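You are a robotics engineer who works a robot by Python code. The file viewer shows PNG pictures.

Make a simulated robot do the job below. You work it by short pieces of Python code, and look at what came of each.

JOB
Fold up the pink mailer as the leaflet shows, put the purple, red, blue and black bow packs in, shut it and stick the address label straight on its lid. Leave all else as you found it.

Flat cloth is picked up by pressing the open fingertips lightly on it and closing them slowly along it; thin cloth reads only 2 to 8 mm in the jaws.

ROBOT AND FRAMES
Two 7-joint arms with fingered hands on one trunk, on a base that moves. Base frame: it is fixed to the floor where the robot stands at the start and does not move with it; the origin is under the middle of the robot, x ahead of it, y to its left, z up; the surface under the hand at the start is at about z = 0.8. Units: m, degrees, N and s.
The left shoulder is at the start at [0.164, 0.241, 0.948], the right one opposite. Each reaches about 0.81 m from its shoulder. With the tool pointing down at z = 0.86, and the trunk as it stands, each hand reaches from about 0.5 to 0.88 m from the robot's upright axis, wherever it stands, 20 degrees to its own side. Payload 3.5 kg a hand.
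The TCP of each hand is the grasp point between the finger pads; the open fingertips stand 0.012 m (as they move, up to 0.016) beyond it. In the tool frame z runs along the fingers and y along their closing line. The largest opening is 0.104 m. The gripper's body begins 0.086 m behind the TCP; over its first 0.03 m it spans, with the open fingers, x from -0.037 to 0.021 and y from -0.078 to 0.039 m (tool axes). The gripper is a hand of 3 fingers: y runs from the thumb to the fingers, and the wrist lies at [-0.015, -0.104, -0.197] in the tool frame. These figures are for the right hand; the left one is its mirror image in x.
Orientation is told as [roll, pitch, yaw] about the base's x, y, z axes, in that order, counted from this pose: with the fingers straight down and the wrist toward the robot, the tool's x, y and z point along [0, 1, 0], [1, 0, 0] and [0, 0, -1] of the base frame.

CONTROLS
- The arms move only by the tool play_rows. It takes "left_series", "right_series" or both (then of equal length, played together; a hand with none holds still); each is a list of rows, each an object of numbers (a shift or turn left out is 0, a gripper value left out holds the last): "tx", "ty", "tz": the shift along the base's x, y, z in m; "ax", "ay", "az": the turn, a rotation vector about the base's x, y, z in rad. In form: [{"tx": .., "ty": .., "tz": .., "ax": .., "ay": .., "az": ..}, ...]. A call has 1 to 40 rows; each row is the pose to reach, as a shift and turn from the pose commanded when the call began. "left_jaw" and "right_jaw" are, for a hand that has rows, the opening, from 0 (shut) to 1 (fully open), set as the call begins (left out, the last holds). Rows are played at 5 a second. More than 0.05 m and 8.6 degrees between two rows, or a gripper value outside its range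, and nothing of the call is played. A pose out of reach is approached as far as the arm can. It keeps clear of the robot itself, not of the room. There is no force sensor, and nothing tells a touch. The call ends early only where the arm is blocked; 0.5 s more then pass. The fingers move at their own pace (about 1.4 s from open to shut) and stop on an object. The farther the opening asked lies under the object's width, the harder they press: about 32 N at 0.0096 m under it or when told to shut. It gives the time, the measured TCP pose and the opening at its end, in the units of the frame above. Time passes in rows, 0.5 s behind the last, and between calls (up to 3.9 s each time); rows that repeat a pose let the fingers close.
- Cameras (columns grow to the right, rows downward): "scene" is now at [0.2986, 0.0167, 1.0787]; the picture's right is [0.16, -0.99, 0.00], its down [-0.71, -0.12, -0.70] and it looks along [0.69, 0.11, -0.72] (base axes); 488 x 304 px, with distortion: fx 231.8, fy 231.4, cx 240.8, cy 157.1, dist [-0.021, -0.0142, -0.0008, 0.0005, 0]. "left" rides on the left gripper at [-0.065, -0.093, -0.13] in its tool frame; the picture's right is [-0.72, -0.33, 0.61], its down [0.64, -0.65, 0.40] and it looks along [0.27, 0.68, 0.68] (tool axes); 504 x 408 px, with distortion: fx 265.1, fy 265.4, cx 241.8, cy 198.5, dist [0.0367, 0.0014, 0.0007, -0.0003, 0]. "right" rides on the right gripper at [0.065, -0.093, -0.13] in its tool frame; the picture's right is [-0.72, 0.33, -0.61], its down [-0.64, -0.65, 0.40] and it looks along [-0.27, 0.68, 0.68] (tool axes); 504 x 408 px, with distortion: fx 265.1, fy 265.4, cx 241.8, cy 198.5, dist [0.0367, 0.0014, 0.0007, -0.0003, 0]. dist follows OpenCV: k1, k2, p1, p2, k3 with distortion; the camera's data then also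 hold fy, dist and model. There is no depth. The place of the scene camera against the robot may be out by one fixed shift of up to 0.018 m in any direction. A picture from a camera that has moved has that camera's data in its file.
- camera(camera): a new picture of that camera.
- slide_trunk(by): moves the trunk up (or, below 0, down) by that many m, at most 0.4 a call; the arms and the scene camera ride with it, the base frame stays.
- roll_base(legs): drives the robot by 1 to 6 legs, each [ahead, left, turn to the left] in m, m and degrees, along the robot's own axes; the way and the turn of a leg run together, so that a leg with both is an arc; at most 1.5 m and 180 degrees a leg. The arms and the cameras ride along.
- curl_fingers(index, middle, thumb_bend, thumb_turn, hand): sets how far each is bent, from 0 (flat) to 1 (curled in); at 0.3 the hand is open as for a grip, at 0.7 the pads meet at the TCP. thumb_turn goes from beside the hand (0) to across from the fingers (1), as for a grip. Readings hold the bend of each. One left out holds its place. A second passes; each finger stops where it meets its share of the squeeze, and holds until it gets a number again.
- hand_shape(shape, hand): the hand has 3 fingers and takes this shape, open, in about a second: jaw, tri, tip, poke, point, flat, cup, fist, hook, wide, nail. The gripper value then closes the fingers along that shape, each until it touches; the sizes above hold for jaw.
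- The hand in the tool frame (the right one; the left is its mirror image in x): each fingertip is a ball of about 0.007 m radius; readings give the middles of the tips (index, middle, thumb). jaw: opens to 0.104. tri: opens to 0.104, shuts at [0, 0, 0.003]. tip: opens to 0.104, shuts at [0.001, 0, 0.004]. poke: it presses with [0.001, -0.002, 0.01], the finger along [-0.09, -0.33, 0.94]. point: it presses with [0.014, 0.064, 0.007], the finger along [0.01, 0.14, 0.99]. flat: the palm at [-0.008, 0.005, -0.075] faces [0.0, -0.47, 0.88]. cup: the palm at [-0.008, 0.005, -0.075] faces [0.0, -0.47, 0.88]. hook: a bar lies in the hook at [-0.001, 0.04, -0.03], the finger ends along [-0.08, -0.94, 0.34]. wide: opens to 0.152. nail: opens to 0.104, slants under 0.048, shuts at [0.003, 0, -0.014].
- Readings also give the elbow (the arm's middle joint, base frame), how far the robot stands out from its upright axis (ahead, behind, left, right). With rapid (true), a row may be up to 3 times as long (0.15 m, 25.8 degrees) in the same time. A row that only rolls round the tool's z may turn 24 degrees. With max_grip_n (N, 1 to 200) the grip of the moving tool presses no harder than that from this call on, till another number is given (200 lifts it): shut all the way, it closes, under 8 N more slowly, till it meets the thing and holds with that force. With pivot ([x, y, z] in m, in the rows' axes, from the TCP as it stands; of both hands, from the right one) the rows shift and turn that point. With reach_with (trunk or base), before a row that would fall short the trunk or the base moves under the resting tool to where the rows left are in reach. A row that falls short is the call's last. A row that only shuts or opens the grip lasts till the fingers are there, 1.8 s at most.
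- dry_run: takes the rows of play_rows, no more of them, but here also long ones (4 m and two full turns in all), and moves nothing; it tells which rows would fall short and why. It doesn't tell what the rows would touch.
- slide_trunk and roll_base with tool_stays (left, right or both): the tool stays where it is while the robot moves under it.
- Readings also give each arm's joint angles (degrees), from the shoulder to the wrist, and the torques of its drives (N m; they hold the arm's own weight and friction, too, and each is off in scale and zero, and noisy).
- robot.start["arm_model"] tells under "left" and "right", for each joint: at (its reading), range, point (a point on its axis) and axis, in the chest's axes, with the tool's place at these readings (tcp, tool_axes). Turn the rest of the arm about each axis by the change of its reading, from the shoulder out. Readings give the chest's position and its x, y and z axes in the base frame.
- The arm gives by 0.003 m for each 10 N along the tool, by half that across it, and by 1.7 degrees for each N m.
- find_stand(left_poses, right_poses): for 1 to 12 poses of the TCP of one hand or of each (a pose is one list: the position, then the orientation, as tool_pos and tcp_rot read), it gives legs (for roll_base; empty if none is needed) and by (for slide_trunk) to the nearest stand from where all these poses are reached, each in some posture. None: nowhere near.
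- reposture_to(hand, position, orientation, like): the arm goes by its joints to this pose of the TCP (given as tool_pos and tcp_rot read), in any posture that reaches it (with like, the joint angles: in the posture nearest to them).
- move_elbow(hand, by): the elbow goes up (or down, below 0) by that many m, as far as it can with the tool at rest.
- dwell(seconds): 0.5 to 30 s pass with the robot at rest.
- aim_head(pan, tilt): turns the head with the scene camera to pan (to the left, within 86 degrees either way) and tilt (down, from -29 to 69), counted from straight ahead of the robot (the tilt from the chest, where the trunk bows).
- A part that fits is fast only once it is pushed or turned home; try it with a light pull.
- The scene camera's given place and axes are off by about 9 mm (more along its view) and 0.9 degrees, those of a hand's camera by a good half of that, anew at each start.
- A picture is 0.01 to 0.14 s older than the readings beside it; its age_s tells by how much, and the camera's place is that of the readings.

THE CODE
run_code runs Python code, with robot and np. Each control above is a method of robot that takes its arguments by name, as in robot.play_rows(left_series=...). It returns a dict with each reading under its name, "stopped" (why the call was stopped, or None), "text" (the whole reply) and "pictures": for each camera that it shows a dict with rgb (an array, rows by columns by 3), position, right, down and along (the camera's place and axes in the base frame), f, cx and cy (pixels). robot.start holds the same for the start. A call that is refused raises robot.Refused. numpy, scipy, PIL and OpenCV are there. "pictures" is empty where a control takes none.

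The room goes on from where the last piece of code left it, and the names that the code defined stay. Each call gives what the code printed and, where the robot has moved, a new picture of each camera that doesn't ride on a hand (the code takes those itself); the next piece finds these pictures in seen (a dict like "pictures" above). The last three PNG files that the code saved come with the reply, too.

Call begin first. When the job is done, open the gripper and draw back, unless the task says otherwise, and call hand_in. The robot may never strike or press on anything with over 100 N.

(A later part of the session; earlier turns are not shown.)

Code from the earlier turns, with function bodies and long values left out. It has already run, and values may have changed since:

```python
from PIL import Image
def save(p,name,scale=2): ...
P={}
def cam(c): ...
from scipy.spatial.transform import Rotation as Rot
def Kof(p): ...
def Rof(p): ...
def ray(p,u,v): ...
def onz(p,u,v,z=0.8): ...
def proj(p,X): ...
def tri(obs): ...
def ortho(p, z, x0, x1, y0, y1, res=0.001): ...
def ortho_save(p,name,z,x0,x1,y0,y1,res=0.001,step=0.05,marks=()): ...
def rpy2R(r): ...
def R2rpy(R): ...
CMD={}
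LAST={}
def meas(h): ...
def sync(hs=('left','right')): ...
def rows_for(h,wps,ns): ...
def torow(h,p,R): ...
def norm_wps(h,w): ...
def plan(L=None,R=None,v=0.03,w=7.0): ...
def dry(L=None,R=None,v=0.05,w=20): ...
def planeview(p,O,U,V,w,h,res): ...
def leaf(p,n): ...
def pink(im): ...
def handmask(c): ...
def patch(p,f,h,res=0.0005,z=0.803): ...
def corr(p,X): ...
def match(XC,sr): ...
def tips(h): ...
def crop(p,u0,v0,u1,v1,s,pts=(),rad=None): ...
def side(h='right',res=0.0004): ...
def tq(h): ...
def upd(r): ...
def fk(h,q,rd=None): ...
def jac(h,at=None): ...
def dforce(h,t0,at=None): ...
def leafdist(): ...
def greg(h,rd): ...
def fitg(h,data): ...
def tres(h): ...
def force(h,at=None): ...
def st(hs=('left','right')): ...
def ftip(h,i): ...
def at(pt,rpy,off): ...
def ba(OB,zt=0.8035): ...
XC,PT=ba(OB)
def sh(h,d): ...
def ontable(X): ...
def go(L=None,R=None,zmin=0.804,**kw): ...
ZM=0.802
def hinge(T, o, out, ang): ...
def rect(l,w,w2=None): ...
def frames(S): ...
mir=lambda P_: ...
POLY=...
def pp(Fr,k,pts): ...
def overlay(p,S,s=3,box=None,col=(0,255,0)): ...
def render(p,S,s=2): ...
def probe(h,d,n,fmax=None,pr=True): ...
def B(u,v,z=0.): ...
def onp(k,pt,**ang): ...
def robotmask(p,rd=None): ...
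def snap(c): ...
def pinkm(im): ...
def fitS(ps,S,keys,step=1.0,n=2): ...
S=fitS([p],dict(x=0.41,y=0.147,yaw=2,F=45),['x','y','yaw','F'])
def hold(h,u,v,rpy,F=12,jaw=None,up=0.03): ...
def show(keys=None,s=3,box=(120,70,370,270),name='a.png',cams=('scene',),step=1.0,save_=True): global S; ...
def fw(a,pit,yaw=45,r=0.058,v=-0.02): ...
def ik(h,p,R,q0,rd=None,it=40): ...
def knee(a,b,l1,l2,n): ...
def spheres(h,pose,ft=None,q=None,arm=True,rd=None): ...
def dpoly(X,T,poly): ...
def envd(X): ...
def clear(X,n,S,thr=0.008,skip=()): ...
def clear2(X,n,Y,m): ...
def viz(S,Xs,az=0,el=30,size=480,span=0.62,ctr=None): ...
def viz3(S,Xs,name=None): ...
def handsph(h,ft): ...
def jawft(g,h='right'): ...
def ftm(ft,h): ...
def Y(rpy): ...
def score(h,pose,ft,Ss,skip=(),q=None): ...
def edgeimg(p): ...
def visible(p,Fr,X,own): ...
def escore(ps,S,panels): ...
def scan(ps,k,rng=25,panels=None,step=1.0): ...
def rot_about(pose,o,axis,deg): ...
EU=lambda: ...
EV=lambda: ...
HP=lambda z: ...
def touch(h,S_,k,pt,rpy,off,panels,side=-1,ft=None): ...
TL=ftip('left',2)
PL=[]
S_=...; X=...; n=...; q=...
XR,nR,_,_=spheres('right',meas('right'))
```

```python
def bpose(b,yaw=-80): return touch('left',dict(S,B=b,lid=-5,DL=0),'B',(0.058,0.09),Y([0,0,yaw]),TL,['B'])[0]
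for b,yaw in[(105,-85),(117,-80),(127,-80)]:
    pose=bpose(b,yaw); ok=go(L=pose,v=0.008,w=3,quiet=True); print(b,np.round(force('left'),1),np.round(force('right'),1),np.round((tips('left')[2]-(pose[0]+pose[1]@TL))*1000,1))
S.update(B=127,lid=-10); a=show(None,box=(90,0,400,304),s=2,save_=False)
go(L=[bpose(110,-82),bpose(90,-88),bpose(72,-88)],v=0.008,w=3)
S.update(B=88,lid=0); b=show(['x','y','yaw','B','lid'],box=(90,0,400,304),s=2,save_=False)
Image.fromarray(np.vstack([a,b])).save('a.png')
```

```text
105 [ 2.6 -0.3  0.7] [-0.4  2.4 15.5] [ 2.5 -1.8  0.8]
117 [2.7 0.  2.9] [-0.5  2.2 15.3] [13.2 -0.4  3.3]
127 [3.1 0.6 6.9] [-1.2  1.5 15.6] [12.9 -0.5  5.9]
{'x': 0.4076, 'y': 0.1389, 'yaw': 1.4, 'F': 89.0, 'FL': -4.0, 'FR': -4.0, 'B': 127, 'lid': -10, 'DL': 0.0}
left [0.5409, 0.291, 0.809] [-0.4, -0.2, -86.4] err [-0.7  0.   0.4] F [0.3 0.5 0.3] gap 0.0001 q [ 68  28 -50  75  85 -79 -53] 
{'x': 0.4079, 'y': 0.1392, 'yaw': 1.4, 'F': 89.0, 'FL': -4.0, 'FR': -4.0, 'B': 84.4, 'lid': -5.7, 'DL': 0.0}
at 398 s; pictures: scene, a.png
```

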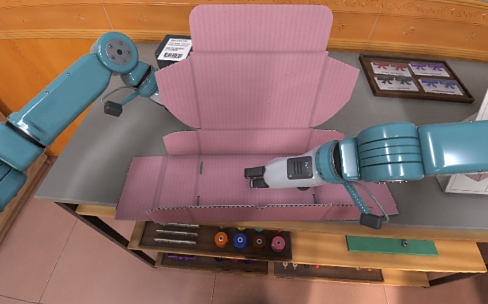

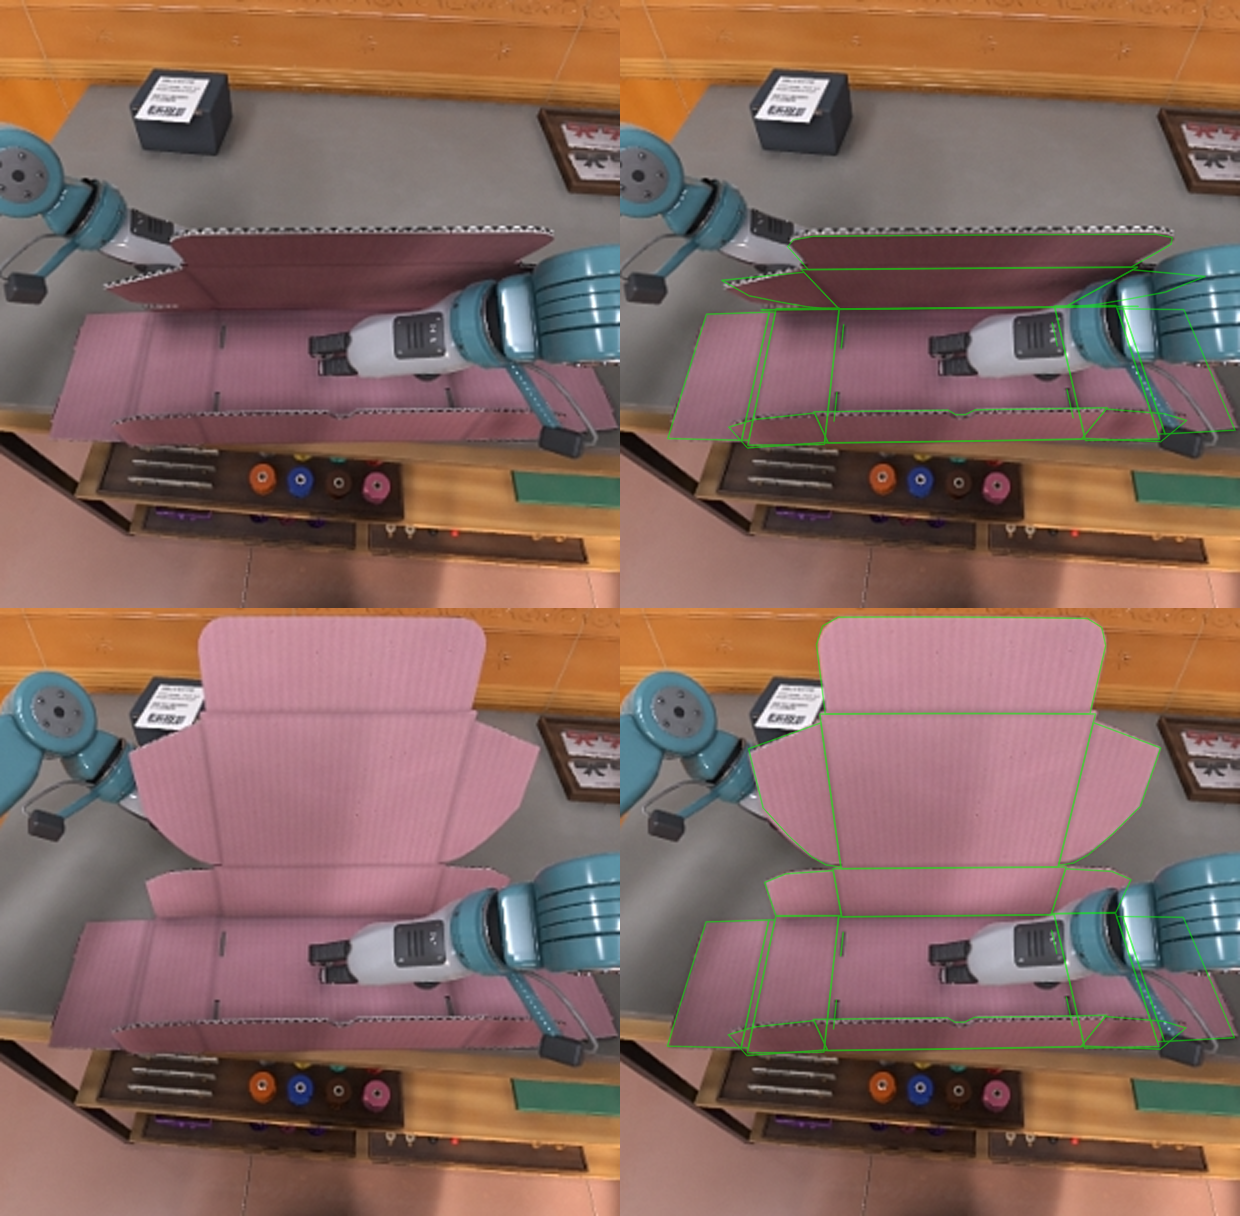

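```python
def tobox(X): 
    c,s=np.cos(np.radians(S['yaw'])),np.sin(np.radians(S['yaw'])); d=np.array(X)-[S['x'],S['y'],ZM]; return np.stack([c*d[...,0]+s*d[...,1],-s*d[...,0]+c*d[...,1],d[...,2]],-1)
def bang():
    u,v,z=tobox(tips('left')[2]); r=np.hypot(u-0.0795,z); return np.degrees(np.arctan2(z,u-0.0795)+np.arcsin(0.0095/r)),r
print(ftip('left',2),TL,bang())
for b,yaw in[(95,-87),(110,-82),(122,-80),(127,-80),(131,-80),(134,-80)]:
    pose=bpose(b,yaw); ok=go(L=pose,v=0.008,w=3,quiet=True); print(b,np.round(force('left'),1),np.round(force('right'),1),bang())
    if bang()[0]>121.5: break
go(L=[bpose(110,-82),bpose(90,-88),bpose(72,-88)],v=0.008,w=3)
S.update(B=88,lid=-3); b=show(['x','y','yaw','B','lid'],box=(90,0,400,304),s=2)
```

```text
[-0.0405  0.0573 -0.0469] [-0.0404  0.0574 -0.0479] (np.float64(80.01491793970378), np.float64(0.05767800736643893))
95 [ 1.5  0.1 -0.4] [-0.6  3.3 14.5] (np.float64(92.75116484789955), np.float64(0.05651899858612817))
110 [1.7 0.6 0.2] [-1.2  2.  15.9] (np.float64(108.3851206904747), np.float64(0.058390321096540104))
122 [ 2.8 -0.2  1.4] [-1.   1.8 16.1] (np.float64(118.64125420181402), np.float64(0.05821221084054946))
127 [ 4.1 -0.   4.3] [-1.6  1.  16.6] (np.float64(122.004136663733), np.float64(0.057325689806019146))
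left [0.5509, 0.2903, 0.8044] [0.0, 0.2, -86.5] err [-0.3 -1.2 -1.2] F [-0.3  0.3  0.2] gap 0.0001 q [ 70  27 -51  72  85 -78 -55] 
{'x': 0.4074, 'y': 0.1389, 'yaw': 1.5, 'F': 89.0, 'FL': -4.0, 'FR': -4.0, 'B': 91.2, 'lid': -5.0, 'DL': 0.0}
at 405 s; pictures: scene, a.png
```

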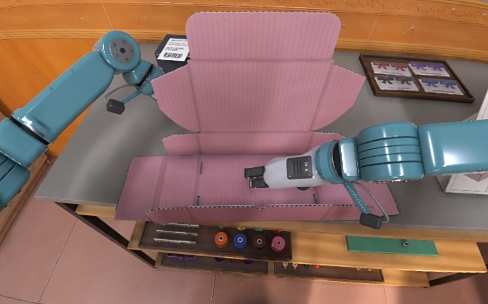

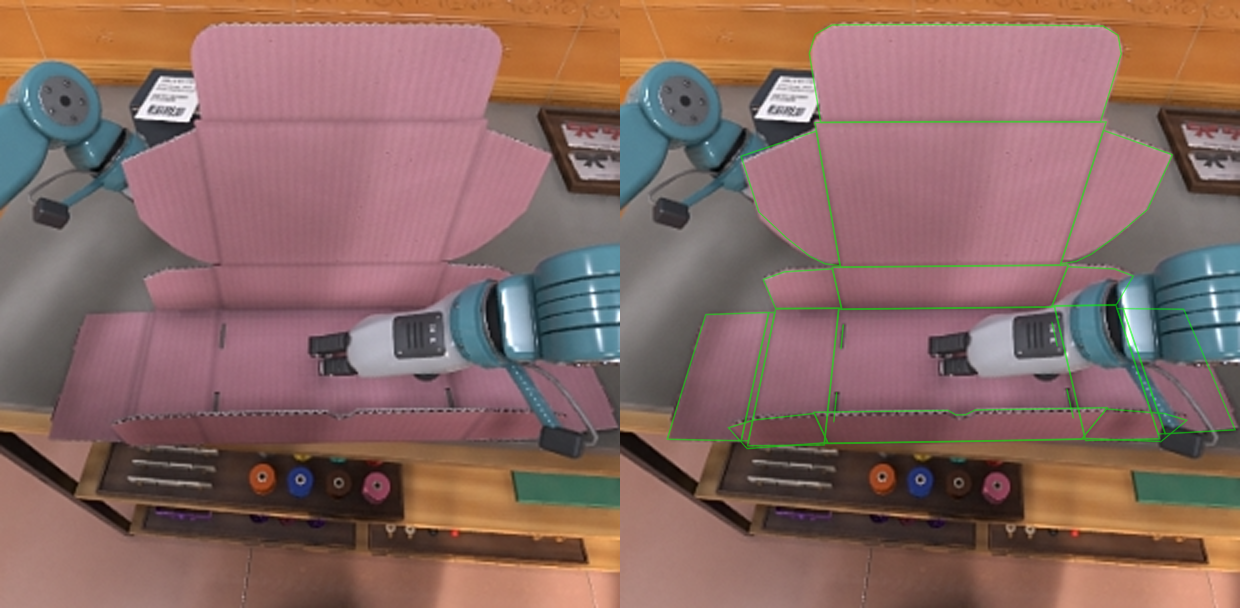

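```python
S.update(B=90,lid=-4)
go(L=sh('left',EV()*0.16+np.array([-0.01,0,0.02])),v=0.02)
r=upd(robot.hand_shape(shape='point',hand='left')); IL=ftip('left',0); print(IL)
def earpath(h,k,angs,pit=-15,yaw=85,r=0.055,z=0.032,pr=True):
    sg=-1 if h=='left' else 1; off=ftip(h,0); out=[];q=None; sy=np.sign(POLY[k][0][1])
    for a in angs:
        S_=dict(S,**{k:a}); pose,c=touch(h,S_,k,(r,z*sy),Y([0,pit,yaw*sg]),off,[k])
        X,n,q,err=spheres(h,pose,q=q); o='left' if h=='right' else 'right'
        if pr: print(k,a,c,clear(X,n,S_,0.006),round(err,4),clear2(X,n,*spheres(o,meas(o))[:2]))
        out.append(pose)
    return out
PB=earpath('left','BL',[-15,10,35,60,80,100,120]); print(dry(L=PB))
PF=earpath('left','FL',[-15,10,35,60,80,100,120])
```

```text
left [0.5363, 0.4516, 0.8266] [0.1, 0.2, -86.5] err [-0.7  0.1  1. ] F [0.  0.4 0.5] gap 0.0001 q [ 68  44 -44  70  95 -87 -70] 
[-0.0142  0.0629  0.0008]
BL -15 ('idxtip', 'BL', 11) {'idxtip/BL': 0, 'thtip/BL': 4, 'idx/BL': 2} 0.0003 (176, 'idxtip', 'midtip')
BL 10 ('idxtip', 'BL', 9) {'idxtip/BL': 0, 'idx/BL': 4} 0.0 (170, 'idxtip', 'midtip')
BL 35 ('idxtip', 'BL', 9) {'idxtip/BL': 0} 0.0 (157, 'idxtip', 'midtip')
BL 60 ('idxtip', 'BL', 9) {'idxtip/BL': 0} 0.0 (137, 'idxtip', 'idx')
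BL 80 ('idxtip', 'BL', 9) {'idxtip/BL': 0} 0.0 (118, 'idxtip', 'idx')
BL 100 ('idxtip', 'BL', 9) {'idxtip/BL': 0} 0.0 (99, 'idxtip', 'idx')
BL 120 ('idxtip', 'BL', 9) {'idxtip/BL': 0} 0.0 (83, 'idxtip', 'idxtip')
every row is in reach
FL -15 ('idxtip', 'FL', 13) {'idxtip/FL': 0, 'idx/FL': 2} 0.0002 (163, 'idxtip', 'idx')
FL 10 ('idxtip', 'FL', 10) {'idxtip/FL': 0, 'idx/FL': 3} 0.0 (157, 'idxtip', 'idx')
FL 35 ('idxtip', 'FL', 9) {'idxtip/FL': 0, 'idx/FL': 5} 0.0 (145, 'idxtip', 'idx')
FL 60 ('idxtip', 'FL', 9) {'idxtip/FL': 0} 0.0 (127, 'idxtip', 'idx')
FL 80 ('idxtip', 'FL', 9) {'idxtip/FL': 0} 0.0 (109, 'idxtip', 'idx')
FL 100 ('idxtip', 'FL', 9) {'idxtip/FL': 0} 0.0 (90, 'idxtip', 'idx')
FL 120 ('idxtip', 'FL', 9) {'idxtip/FL': 0} 0.0 (71, 'idxtip', 'idx')
at 408 s; pictures: scene
```

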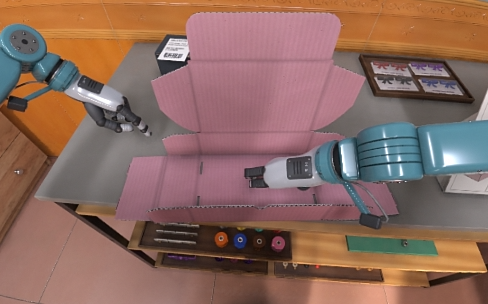

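```python
def mv(pose,d): return (pose[0]+np.array(d),pose[1])
go(L=[mv(PB[0],EV()*0.05),PB[0]],v=0.02,quiet=True)
go(L=PB[1:],v=0.008); print(tobox(tips('left')[0]))
S.update(BL=120); a=show(None,box=(90,70,300,250),s=3,save_=False)
go(L=[PB[5],PB[4],PB[3],mv(PB[3],EV()*0.05)],v=0.01,quiet=True)
S.update(BL=85); p=snap('scene'); pl=snap('left'); print(scan([p,pl],'BL'))
b=show(None,box=(90,70,300,250),s=3,save_=False)
Image.fromarray(np.vstack([a,b])).save('a.png'); Image.fromarray(overlay(pl,S,2)).save('b.png')
```

```text
left [0.4394, 0.3022, 0.8182] [-0.1, -15.1, -83.4] err [-0.1 -0.6 -0.3] F [-0.6  0.8  0.5] gap 0.096 q [ 47  47 -40 106  95 -64 -48] 
[0.0288 0.1013 0.0323]
{'x': 0.4074, 'y': 0.1389, 'yaw': 1.5, 'F': 89.0, 'FL': -4.0, 'FR': -4.0, 'B': 90, 'lid': -4, 'DL': 0.0, 'BL': 120}
(78.0, 103, 67)
{'x': 0.4074, 'y': 0.1389, 'yaw': 1.5, 'F': 89.0, 'FL': -4.0, 'FR': -4.0, 'B': 90, 'lid': -4, 'DL': 0.0, 'BL': 78.0}
at 417 s; pictures: scene, a.png, b.png
```

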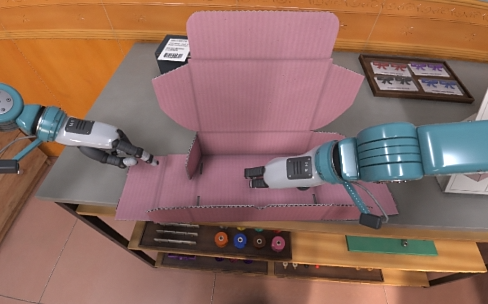

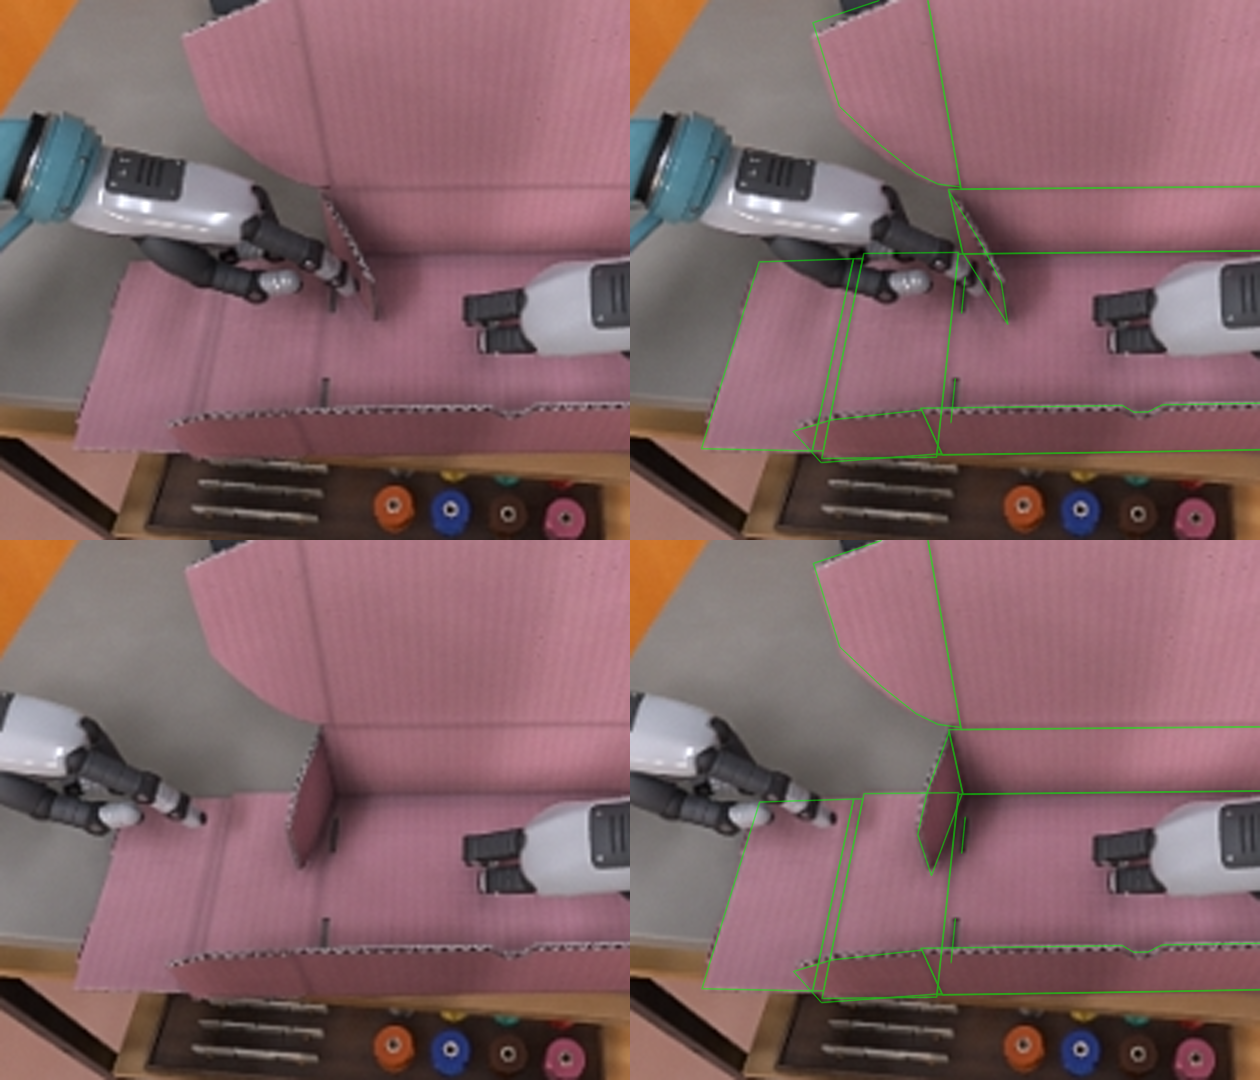

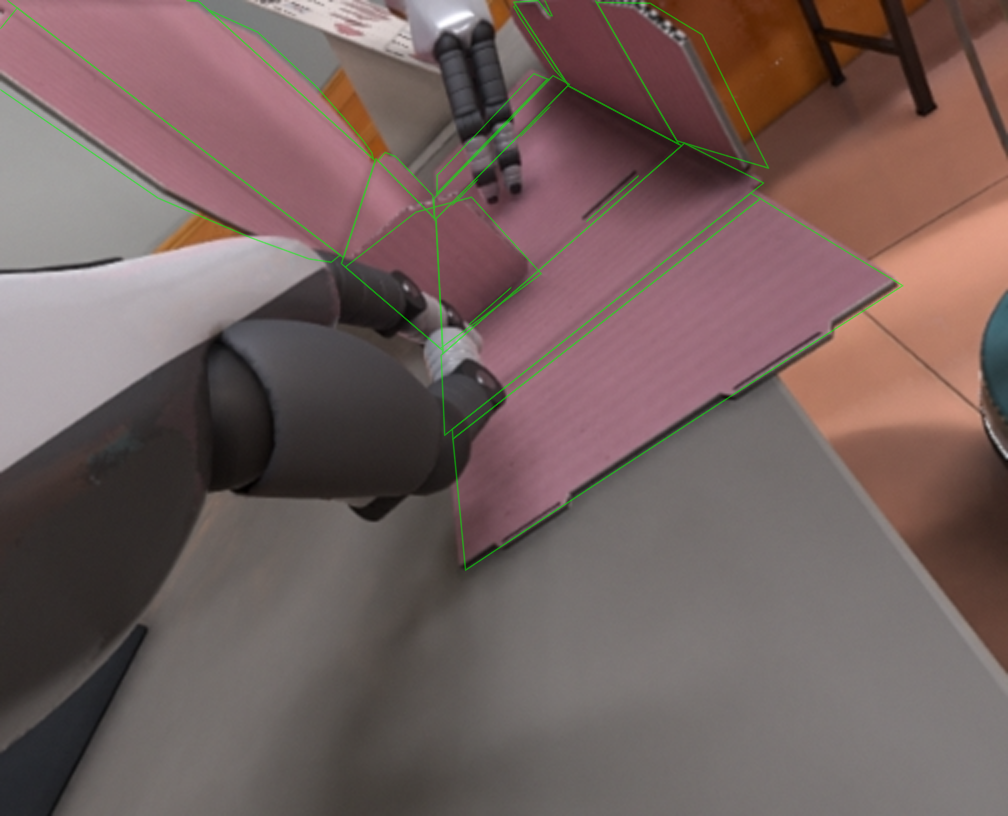

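```python
PB=earpath('left','BL',[60,80,100,115,129],pr=False)
go(L=PB,v=0.008,quiet=True); go(L=[PB[2],PB[1],PB[0],mv(PB[0],EV()*0.07)],v=0.01,quiet=True)
S.update(BL=85,FL=0)
PF=earpath('left','FL',[-15,10,35,60,80,100,115,129],pr=False)
pre=[mv(PB[0],EV()*0.09),mv(PF[0],EV()*0.055),PF[0]]
print(dry(L=pre+PF[1:]))
for a,b in zip(pre[:-1],pre[1:]):
    for t in(0,.25,.5,.75): print(clear(*spheres('left',(a[0]*(1-t)+b[0]*t,a[1]))[:2],S),end='')
```

```text
every row is in reach
{}{}{}{}{}{}{}{}
at 424 s; pictures: scene
```

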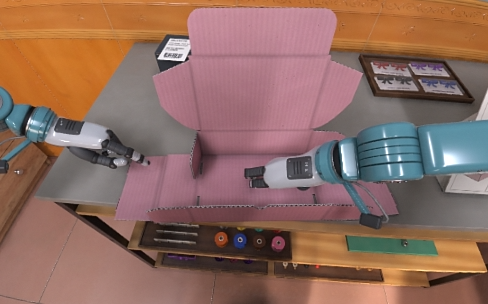

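```python
go(L=pre,v=0.02,quiet=True)
go(L=PF[1:],v=0.008); print(tobox(tips('left')[0]))
S.update(FL=129); a=show(None,box=(90,70,300,250),s=3,save_=False)
go(L=[PF[5],PF[4],PF[3],mv(PF[3],EV()*0.07+EU()*0.02+[0,0,0.03])],v=0.01,quiet=True)
S.update(FL=85); p=snap('scene'); pl=snap('left'); print(scan([p,pl],'BL',15),scan([p,pl],'FL',15),scan([p,pl],'F',10))
S=fitS([p],S,['B','lid'])
b=show(None,box=(90,70,300,250),s=3,save_=False)
Image.fromarray(np.vstack([a,b])).save('a.png'); Image.fromarray(overlay(pl,S,2)).save('b.png')
```

```text
left [0.3787, 0.2924, 0.819] [-0.1, -15.1, -83.4] err [-0.3 -0.4  1.2] F [0.2 2.1 1.4] gap 0.0961 q [ 38  52 -37 121  90 -60 -41] 
[-0.0331  0.0921  0.0342]
{'x': 0.4074, 'y': 0.1389, 'yaw': 1.5, 'F': 89.0, 'FL': 129, 'FR': -4.0, 'B': 90, 'lid': -4, 'DL': 0.0, 'BL': 85}
(85.0, 110, 73) (86.0, 100, 77) (85.0, 94, 58)
{'x': 0.4074, 'y': 0.1389, 'yaw': 1.5, 'F': 85.0, 'FL': 86.0, 'FR': -4.0, 'B': 89.4, 'lid': -8.0, 'DL': 0.0, 'BL': 85.0}
at 435 s; pictures: scene, a.png, b.png
```

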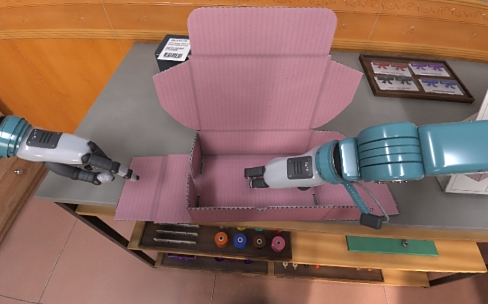

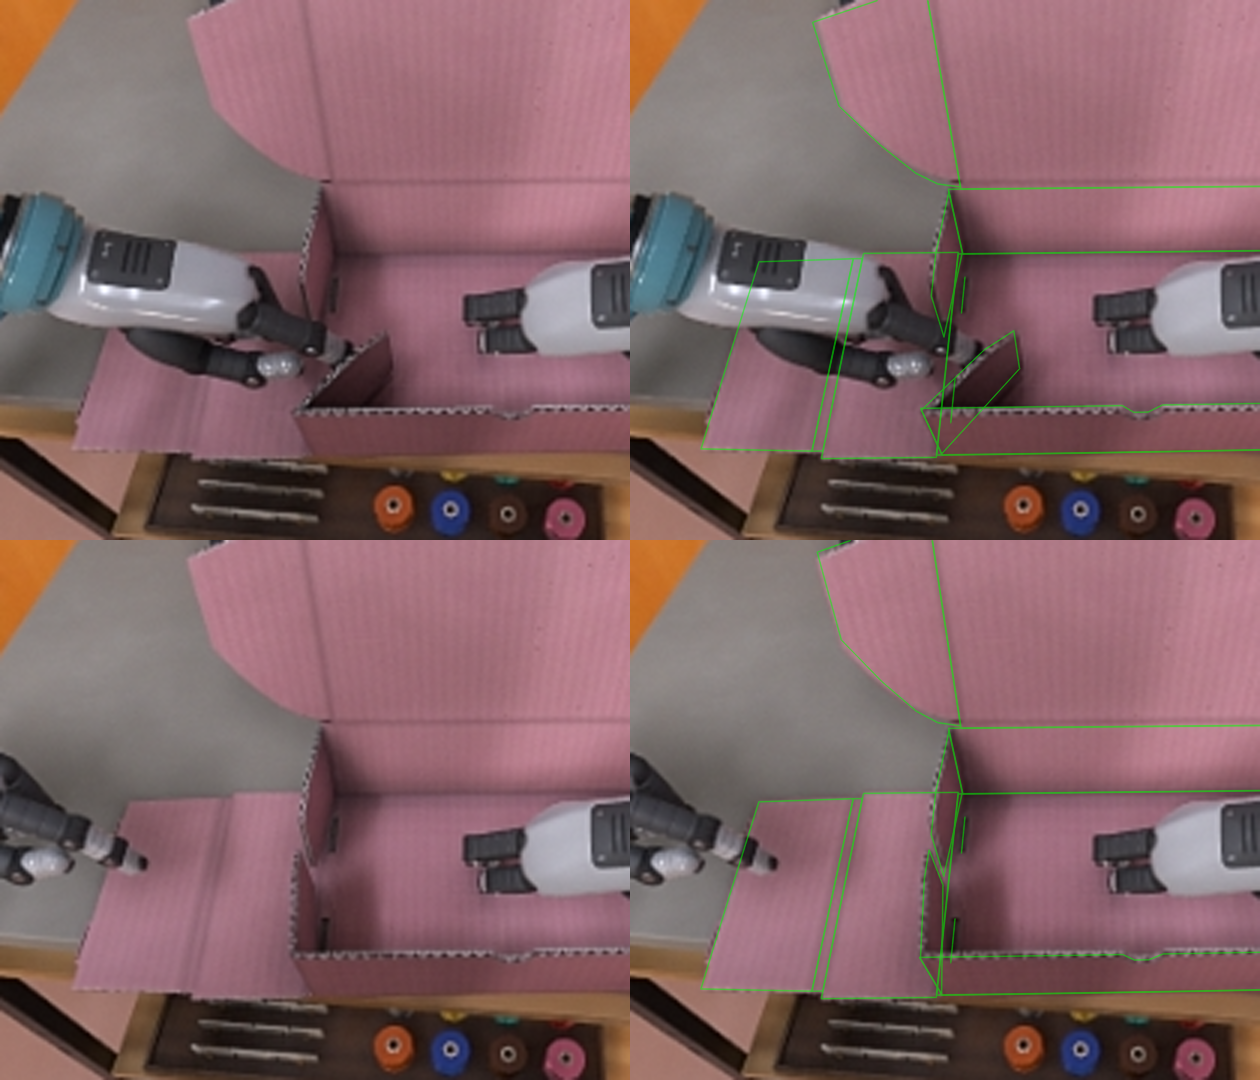

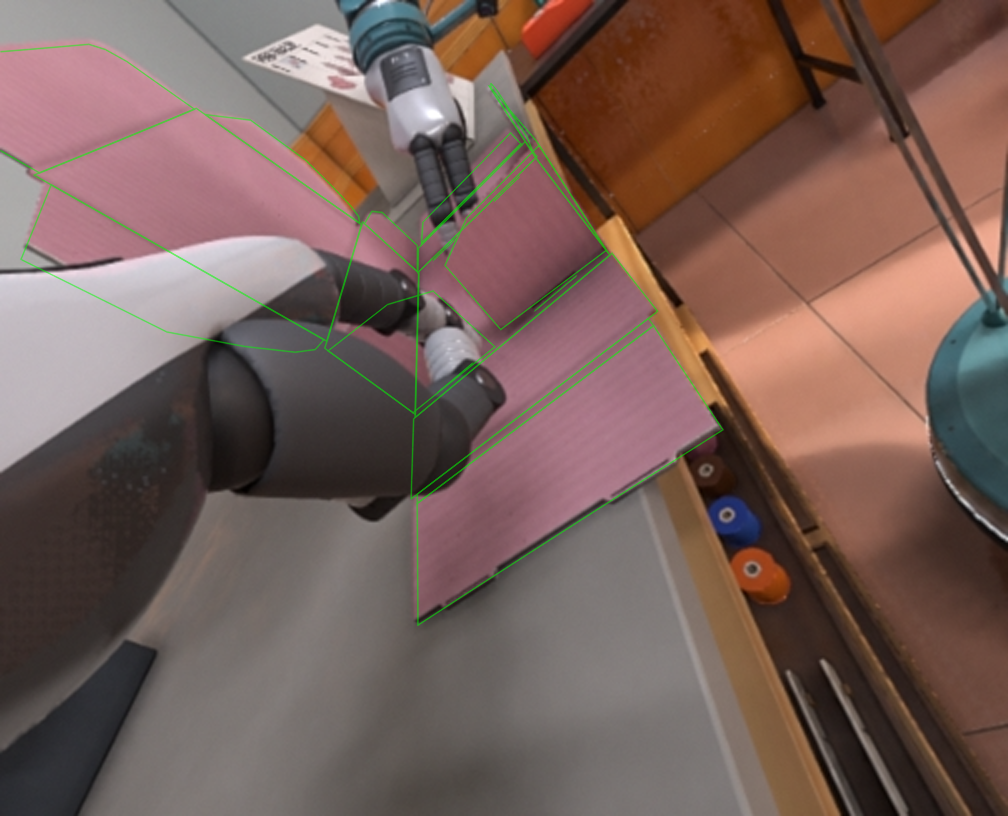

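```python
pp_=corr(dict(P[(45,35)],cam='scene'),XC); print('chest',onz(pp_,75,215,0.0),onz(pp_,20,205,0.0))
go(L=([0.40,0.48,0.97],[0,-5,-60]),quiet=True)
go(R=[sh('right',[0,0,0.03]),(B(-0.01,-0.06,0.11),Y([-10,0,80]))],v=0.015,quiet=True)
gp=onp('F',(0.052,0.035,0))
go(R=[(gp+[0.02,0,0.09],Y([0,0,30])),(gp+[0,0,0.05],Y([0,0,0]))],rj=0.35,quiet=True)
go(R=(gp,None),v=0.015)
go(R=(None,None),rj=0.0,max_grip_n=15)
upd(robot.aim_head(pan=70,tilt=35)); save(snap('scene'),'a.png',2); upd(robot.aim_head(pan=0,tilt=55))
```

```text
chest [0.2298 1.4853 0.    ] [-0.0217  1.8361  0.    ]
right [0.3565, 0.0986, 0.8869] [-1.6, -0.4, 40.8] err [32.2 -3.1 33.1] F [-0.5 -0.6  1.3] gap 0.036 q [ 109   41 -102  144   50  -68   71] leaf 0.23
right [0.3567, 0.0984, 0.8869] [-1.6, -0.4, 40.8] err [32.4 -3.3 33.1] F [ 0.4  0.5 -0.4] gap 0.0 q [ 109   41 -102  144   50  -68   71] leaf 0.23
at 448 s; pictures: scene, a.png
```

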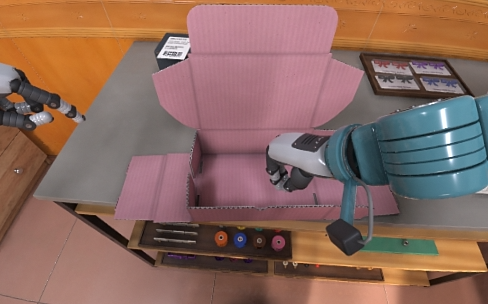

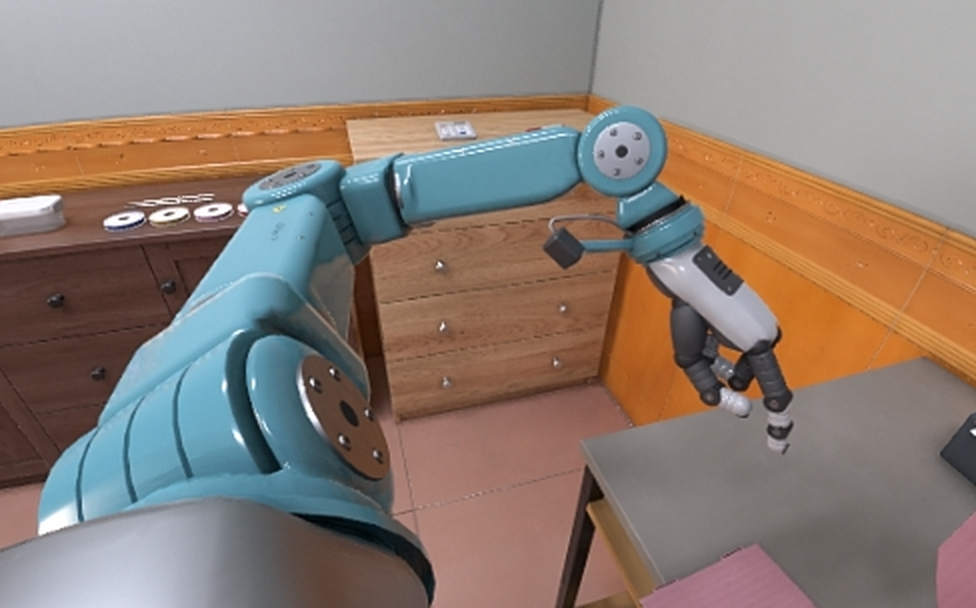

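```python
sync()
_go2=go
def go(L=None,R=None,check=True,**kw):
    if check:
        Sx=plan(L,R,max(kw.get('v',0.03),0.02),max(kw.get('w',7.0),7))
        n=len(next(iter(Sx.values()))); idx=np.unique(np.round(np.linspace(0,n-1,min(n,40))).astype(int))
        t=robot.dry_run(**{h+'_series':[torow(h,*Sx[h][i]) for i in idx] for h in Sx})['text']
        if 'fall short' in t: raise RuntimeError(t[:400])
    ok=_go2(L=L,R=R,**kw)
    for h,x in(('left',L),('right',R)):
        if x is None: continue
        e=np.linalg.norm(meas(h)[0]-CMD[h][0]); a=np.degrees(Rot.from_matrix(meas(h)[1]@CMD[h][1].T).magnitude())
        if e>0.015 or a>5:
            st([h]); print(LAST['text'][-300:]); sync([h]); raise RuntimeError('off by %.3f m %.1f deg'%(e,a))
    if not ok: raise RuntimeError('stopped')
    return ok
def roll(dx,dy,dyaw=0,**kw):
    th=np.radians(LAST['robot x, y, heading'][2]); c,s=np.cos(th),np.sin(th)
    r=upd(robot.roll_base(legs=[[float(c*dx+s*dy),float(-s*dx+c*dy),dyaw]],**kw)); sync(); print('base',r['robot x, y, heading'],r['stopped'])
go(R=sh('right',[0.01,0,0.04]),quiet=True)
roll(-0.1,0.0)
gp=onp('F',(0.052,0.035,0))
go(R=[(gp+[0,0,0.06],Y([0,0,0]))],rj=0.35,quiet=True)
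go(R=(gp,None),v=0.015)
go(R=(None,None),rj=0.0,max_grip_n=15); print(tips('right'))
save(snap('right'),'a.png',2)
```

```text
base [-0.1278, 0.1654, 0.3] None
right [0.325, 0.1021, 0.8541] [-0.3, -0.2, 1.7] err [0.7 0.4 0.3] F [-0.3 -0.1  0.9] gap 0.0341 q [ 105   26 -105  129   47  -87  106] leaf 0.29
right [0.3251, 0.102, 0.854] [-0.2, -0.2, 1.7] err [0.8 0.3 0.2] F [-0.2 -0.1  0.5] gap 0.0 q [ 105   26 -105  129   47  -87  106] leaf 0.29
[[0.3279 0.109  0.8501]
 [0.3294 0.0906 0.8511]
 [0.3152 0.1018 0.8513]]
at 456 s; pictures: scene, a.png
```

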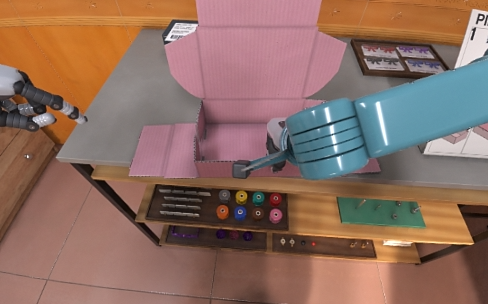

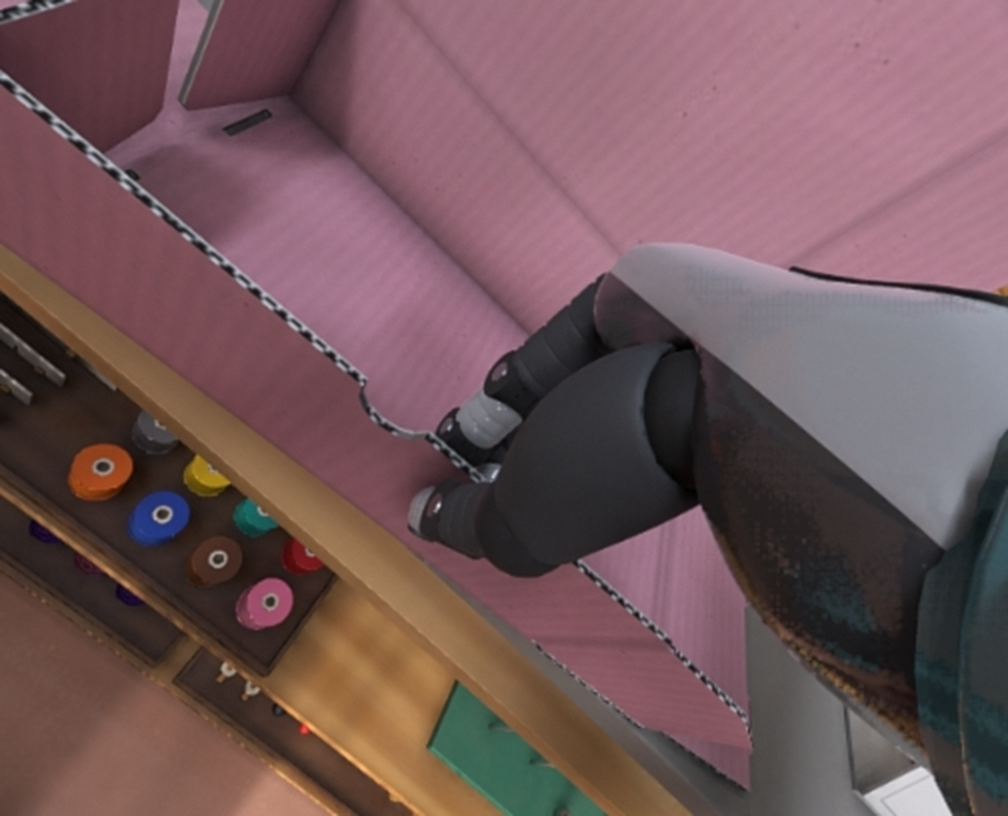

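```python
S_old=dict(S); S.update(x=0.399,y=0.30,yaw=-3.7)
gp2=onp('F',(0.052,0.035,0))
go(L=sh('left',[0,0.08,0.03]),quiet=True)
go(R=(gp2+[0,0,0.0005],Y([0,0,0])),v=0.012)
go(R=(None,None),rj=0.35,quiet=True)
go(R=sh('right',[0,0,0.07]),quiet=True)
go(R=([0.33,-0.03,0.98],[0,-5,40]),quiet=True,max_grip_n=200)
roll(0.04,0.135)
show(['x','y','yaw','B','lid'],box=(90,0,400,304),s=2)
```

```text
right [0.3145, 0.2715, 0.8545] [-0.1, -0.1, -3.9] err [1.6 1.  0.2] F [-0.3 -0.3 -0.2] gap 0.0 q [ 98  -7 -97 100  50 -98 110] leaf 0.36
base [-0.0858, 0.2983, 0.2] None
{'x': 0.3961, 'y': 0.292, 'yaw': -6.8, 'F': 85.0, 'FL': 86.0, 'FR': -4.0, 'B': 87.8, 'lid': -6.7, 'DL': 0.0, 'BL': 85.0}
at 467 s; pictures: scene, a.png
```

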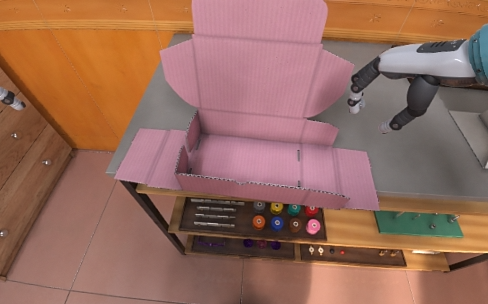

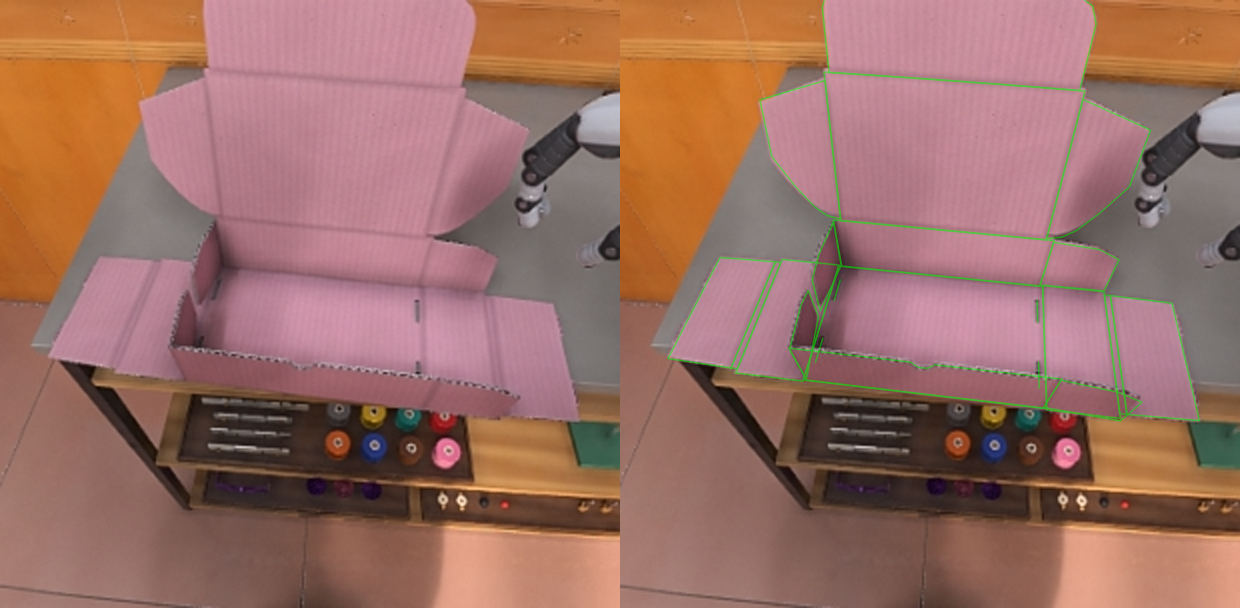

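```python
upd(robot.hand_shape(shape='jaw',hand='left')); upd(robot.hand_shape(shape='point',hand='right'))
def chk(h,poses,S_=None,ft=None,thr=0.006,skip=(),n=4,other=True):
    S_=S_ or S; pl=norm_wps(h,poses); rows=rows_for(h,pl,[n]*len(pl)); q=None; out={}; o='left' if h=='right' else 'right'
    Xo,no,_,_=spheres(o,meas(o)); m2=(999,)
    for pose in rows:
        X,nn,q,err=spheres(h,pose,ft,q)
        for k,v in clear(X,nn,S_,thr,skip).items(): out[k]=min(v,out.get(k,99))
        m2=min(m2,clear2(X,nn,Xo,no))
    print(h,'clear',out,'arms',m2); return out
path=[(B(-0.01,0.08,0.16),Y([-5,0,-70])),(B(0,0.01,0.11),Y([0,0,-80])),(B(0,0.01,0.019),Y([0,0,-80]))]
chk('left',path,ft=jawft(0.7,'left'))
go(L=path,lj=0.7,quiet=True); probe('left',[0,0,-0.002],9,12,pr=False)
show(['x','y','yaw'],save_=False)
PB=earpath('right','BR',[-15,10,35,60,80,100,115,129]); PF=earpath('right','FR',[-18,10,35,60,80,100,115,129])
pre=[mv(PB[0],-EV()*0.07+[-0.03,0,0.05]),mv(PB[0],-EV()*0.05),PB[0]]; chk('right',pre); print(dry(R=pre+PB[1:]))
```

```text
left clear {} arms (86, 'idx', 'idxtip')
l [0.3973 0.3019 0.807 ] [-0.7 -0.9  5.3] F [-1.7  3.  13.8] idx [0.3933 0.2577 0.8081] th [0.3947 0.3451 0.8097]
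{'x': 0.3967, 'y': 0.2911, 'yaw': -6.8, 'F': 85.0, 'FL': 86.0, 'FR': -4.0, 'B': 87.8, 'lid': -6.7, 'DL': 0.0, 'BL': 85.0}
BR -15 ('idxtip', 'BR', 12) {'idxtip/BR': 0, 'thtip/BR': 6, 'idx/BR': 2} 0.0 (149, 'idxtip', 'mid')
BR 10 ('idxtip', 'BR', 9) {'idxtip/BR': 0, 'idx/BR': 3} 0.0 (139, 'idxtip', 'idx')
BR 35 ('idxtip', 'BR', 9) {'idxtip/BR': 0} 0.0 (123, 'idxtip', 'idx')
BR 60 ('idxtip', 'BR', 9) {'idxtip/BR': 0} 0.0 (102, 'idxtip', 'idx')
BR 80 ('idxtip', 'BR', 9) {'idxtip/BR': 0} 0.0 (83, 'idxtip', 'idx')
BR 100 ('idxtip', 'BR', 9) {'idxtip/BR': 0} 0.0 (64, 'idxtip', 'idx')
BR 115 ('idxtip', 'BR', 9) {'idxtip/BR': 0} 0.0003 (52, 'idxtip', 'idx')
BR 129 ('idxtip', 'BR', 9) {'idxtip/BR': 0} 0.0003 (43, 'idxtip', 'idx')
FR -18 ('idxtip', 'FR', 15) {'idxtip/FR': 0, 'idx/FR': 1} 0.0 (153, 'idxtip', 'idx')
FR 10 ('idxtip', 'FR', 12) {'idxtip/FR': 0, 'idx/FR': 2} 0.0 (141, 'idxtip', 'idx')
FR 35 ('idxtip', 'FR', 9) {'idxtip/FR': 0, 'idx/FR': 4} 0.0 (123, 'idxtip', 'idx')
FR 60 ('idxtip', 'FR', 9) {'idxtip/FR': 0} 0.0 (102, 'idxtip', 'idx')
FR 80 ('idxtip', 'FR', 9) {'idxtip/FR': 0} 0.0 (83, 'idxtip', 'idx')
FR 100 ('idxtip', 'FR', 9) {'idxtip/FR': 0} 0.0 (64, 'idxtip', 'idx')
FR 115 ('idxtip', 'FR', 9) {'idxtip/FR': 0} 0.0 (52, 'idxtip', 'idx')
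FR 129 ('idxtip', 'FR', 9) {'idxtip/FR': 0} 0.0 (44, 'idxtip', 'idx')
right clear {} arms (135, 'idxtip', 'mid')
every row is in reach
at 479 s; pictures: scene
```

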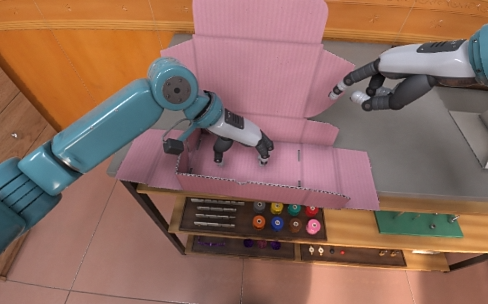

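```python
go(R=pre,v=0.02,quiet=True)
go(R=PB[1:],v=0.008); print(tobox(tips('right')[0]))
go(R=[PB[5],PB[4],PB[3],mv(PB[3],-EV()*0.09)],v=0.01,quiet=True)
S.update(BR=85)
pre=[mv(PF[0],-EV()*0.055),PF[0]]; chk('right',pre)
go(R=pre,v=0.02,quiet=True)
go(R=PF[1:],v=0.008); print(tobox(tips('right')[0]))
go(R=[PF[5],PF[4],PF[3],mv(PF[3],-EV()*0.07+EU()*0.02+[0,0,0.03])],v=0.01,quiet=True)
S.update(FR=85); p=snap('scene'); pr=snap('right'); print(scan([p,pr],'BR',15),scan([p,pr],'FR',15),scan([p,pr],'F',10))
S=fitS([p],S,['x','y','yaw','B','lid'])
show(None,box=(160,70,400,250),s=3); Image.fromarray(overlay(pr,S,2)).save('b.png')
```

```text
right [0.4204, 0.131, 0.8202] [0.1, -15.3, 78.1] err [ 0.7 -0.3  0.5] F [-0.7 -1.2  0.7] gap 0.0 q [ 81  58 -85  99 121 -42 -60] leaf 0.23
[ 0.0344 -0.0915  0.0363]
right clear {} arms (153, 'idxtip', 'idx')
right [0.3545, 0.1411, 0.8221] [0.0, -15.3, 78.0] err [1.2 1.8 0.1] F [-0.  -1.8  0.4] gap 0.0 q [ 77  66 -84 116 111 -36 -50] leaf 0.27
[-0.0318 -0.0919  0.0367]
(100.0, 96, 76) (87.0, 92, 74) (84.0, 120, 69)
{'x': 0.3964, 'y': 0.291, 'yaw': -6.9, 'F': 84.0, 'FL': 86.0, 'FR': 87.0, 'B': 87.6, 'lid': -7.5, 'DL': 0.0, 'BL': 85.0, 'BR': 100.0}
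at 503 s; pictures: scene, a.png, b.png
```

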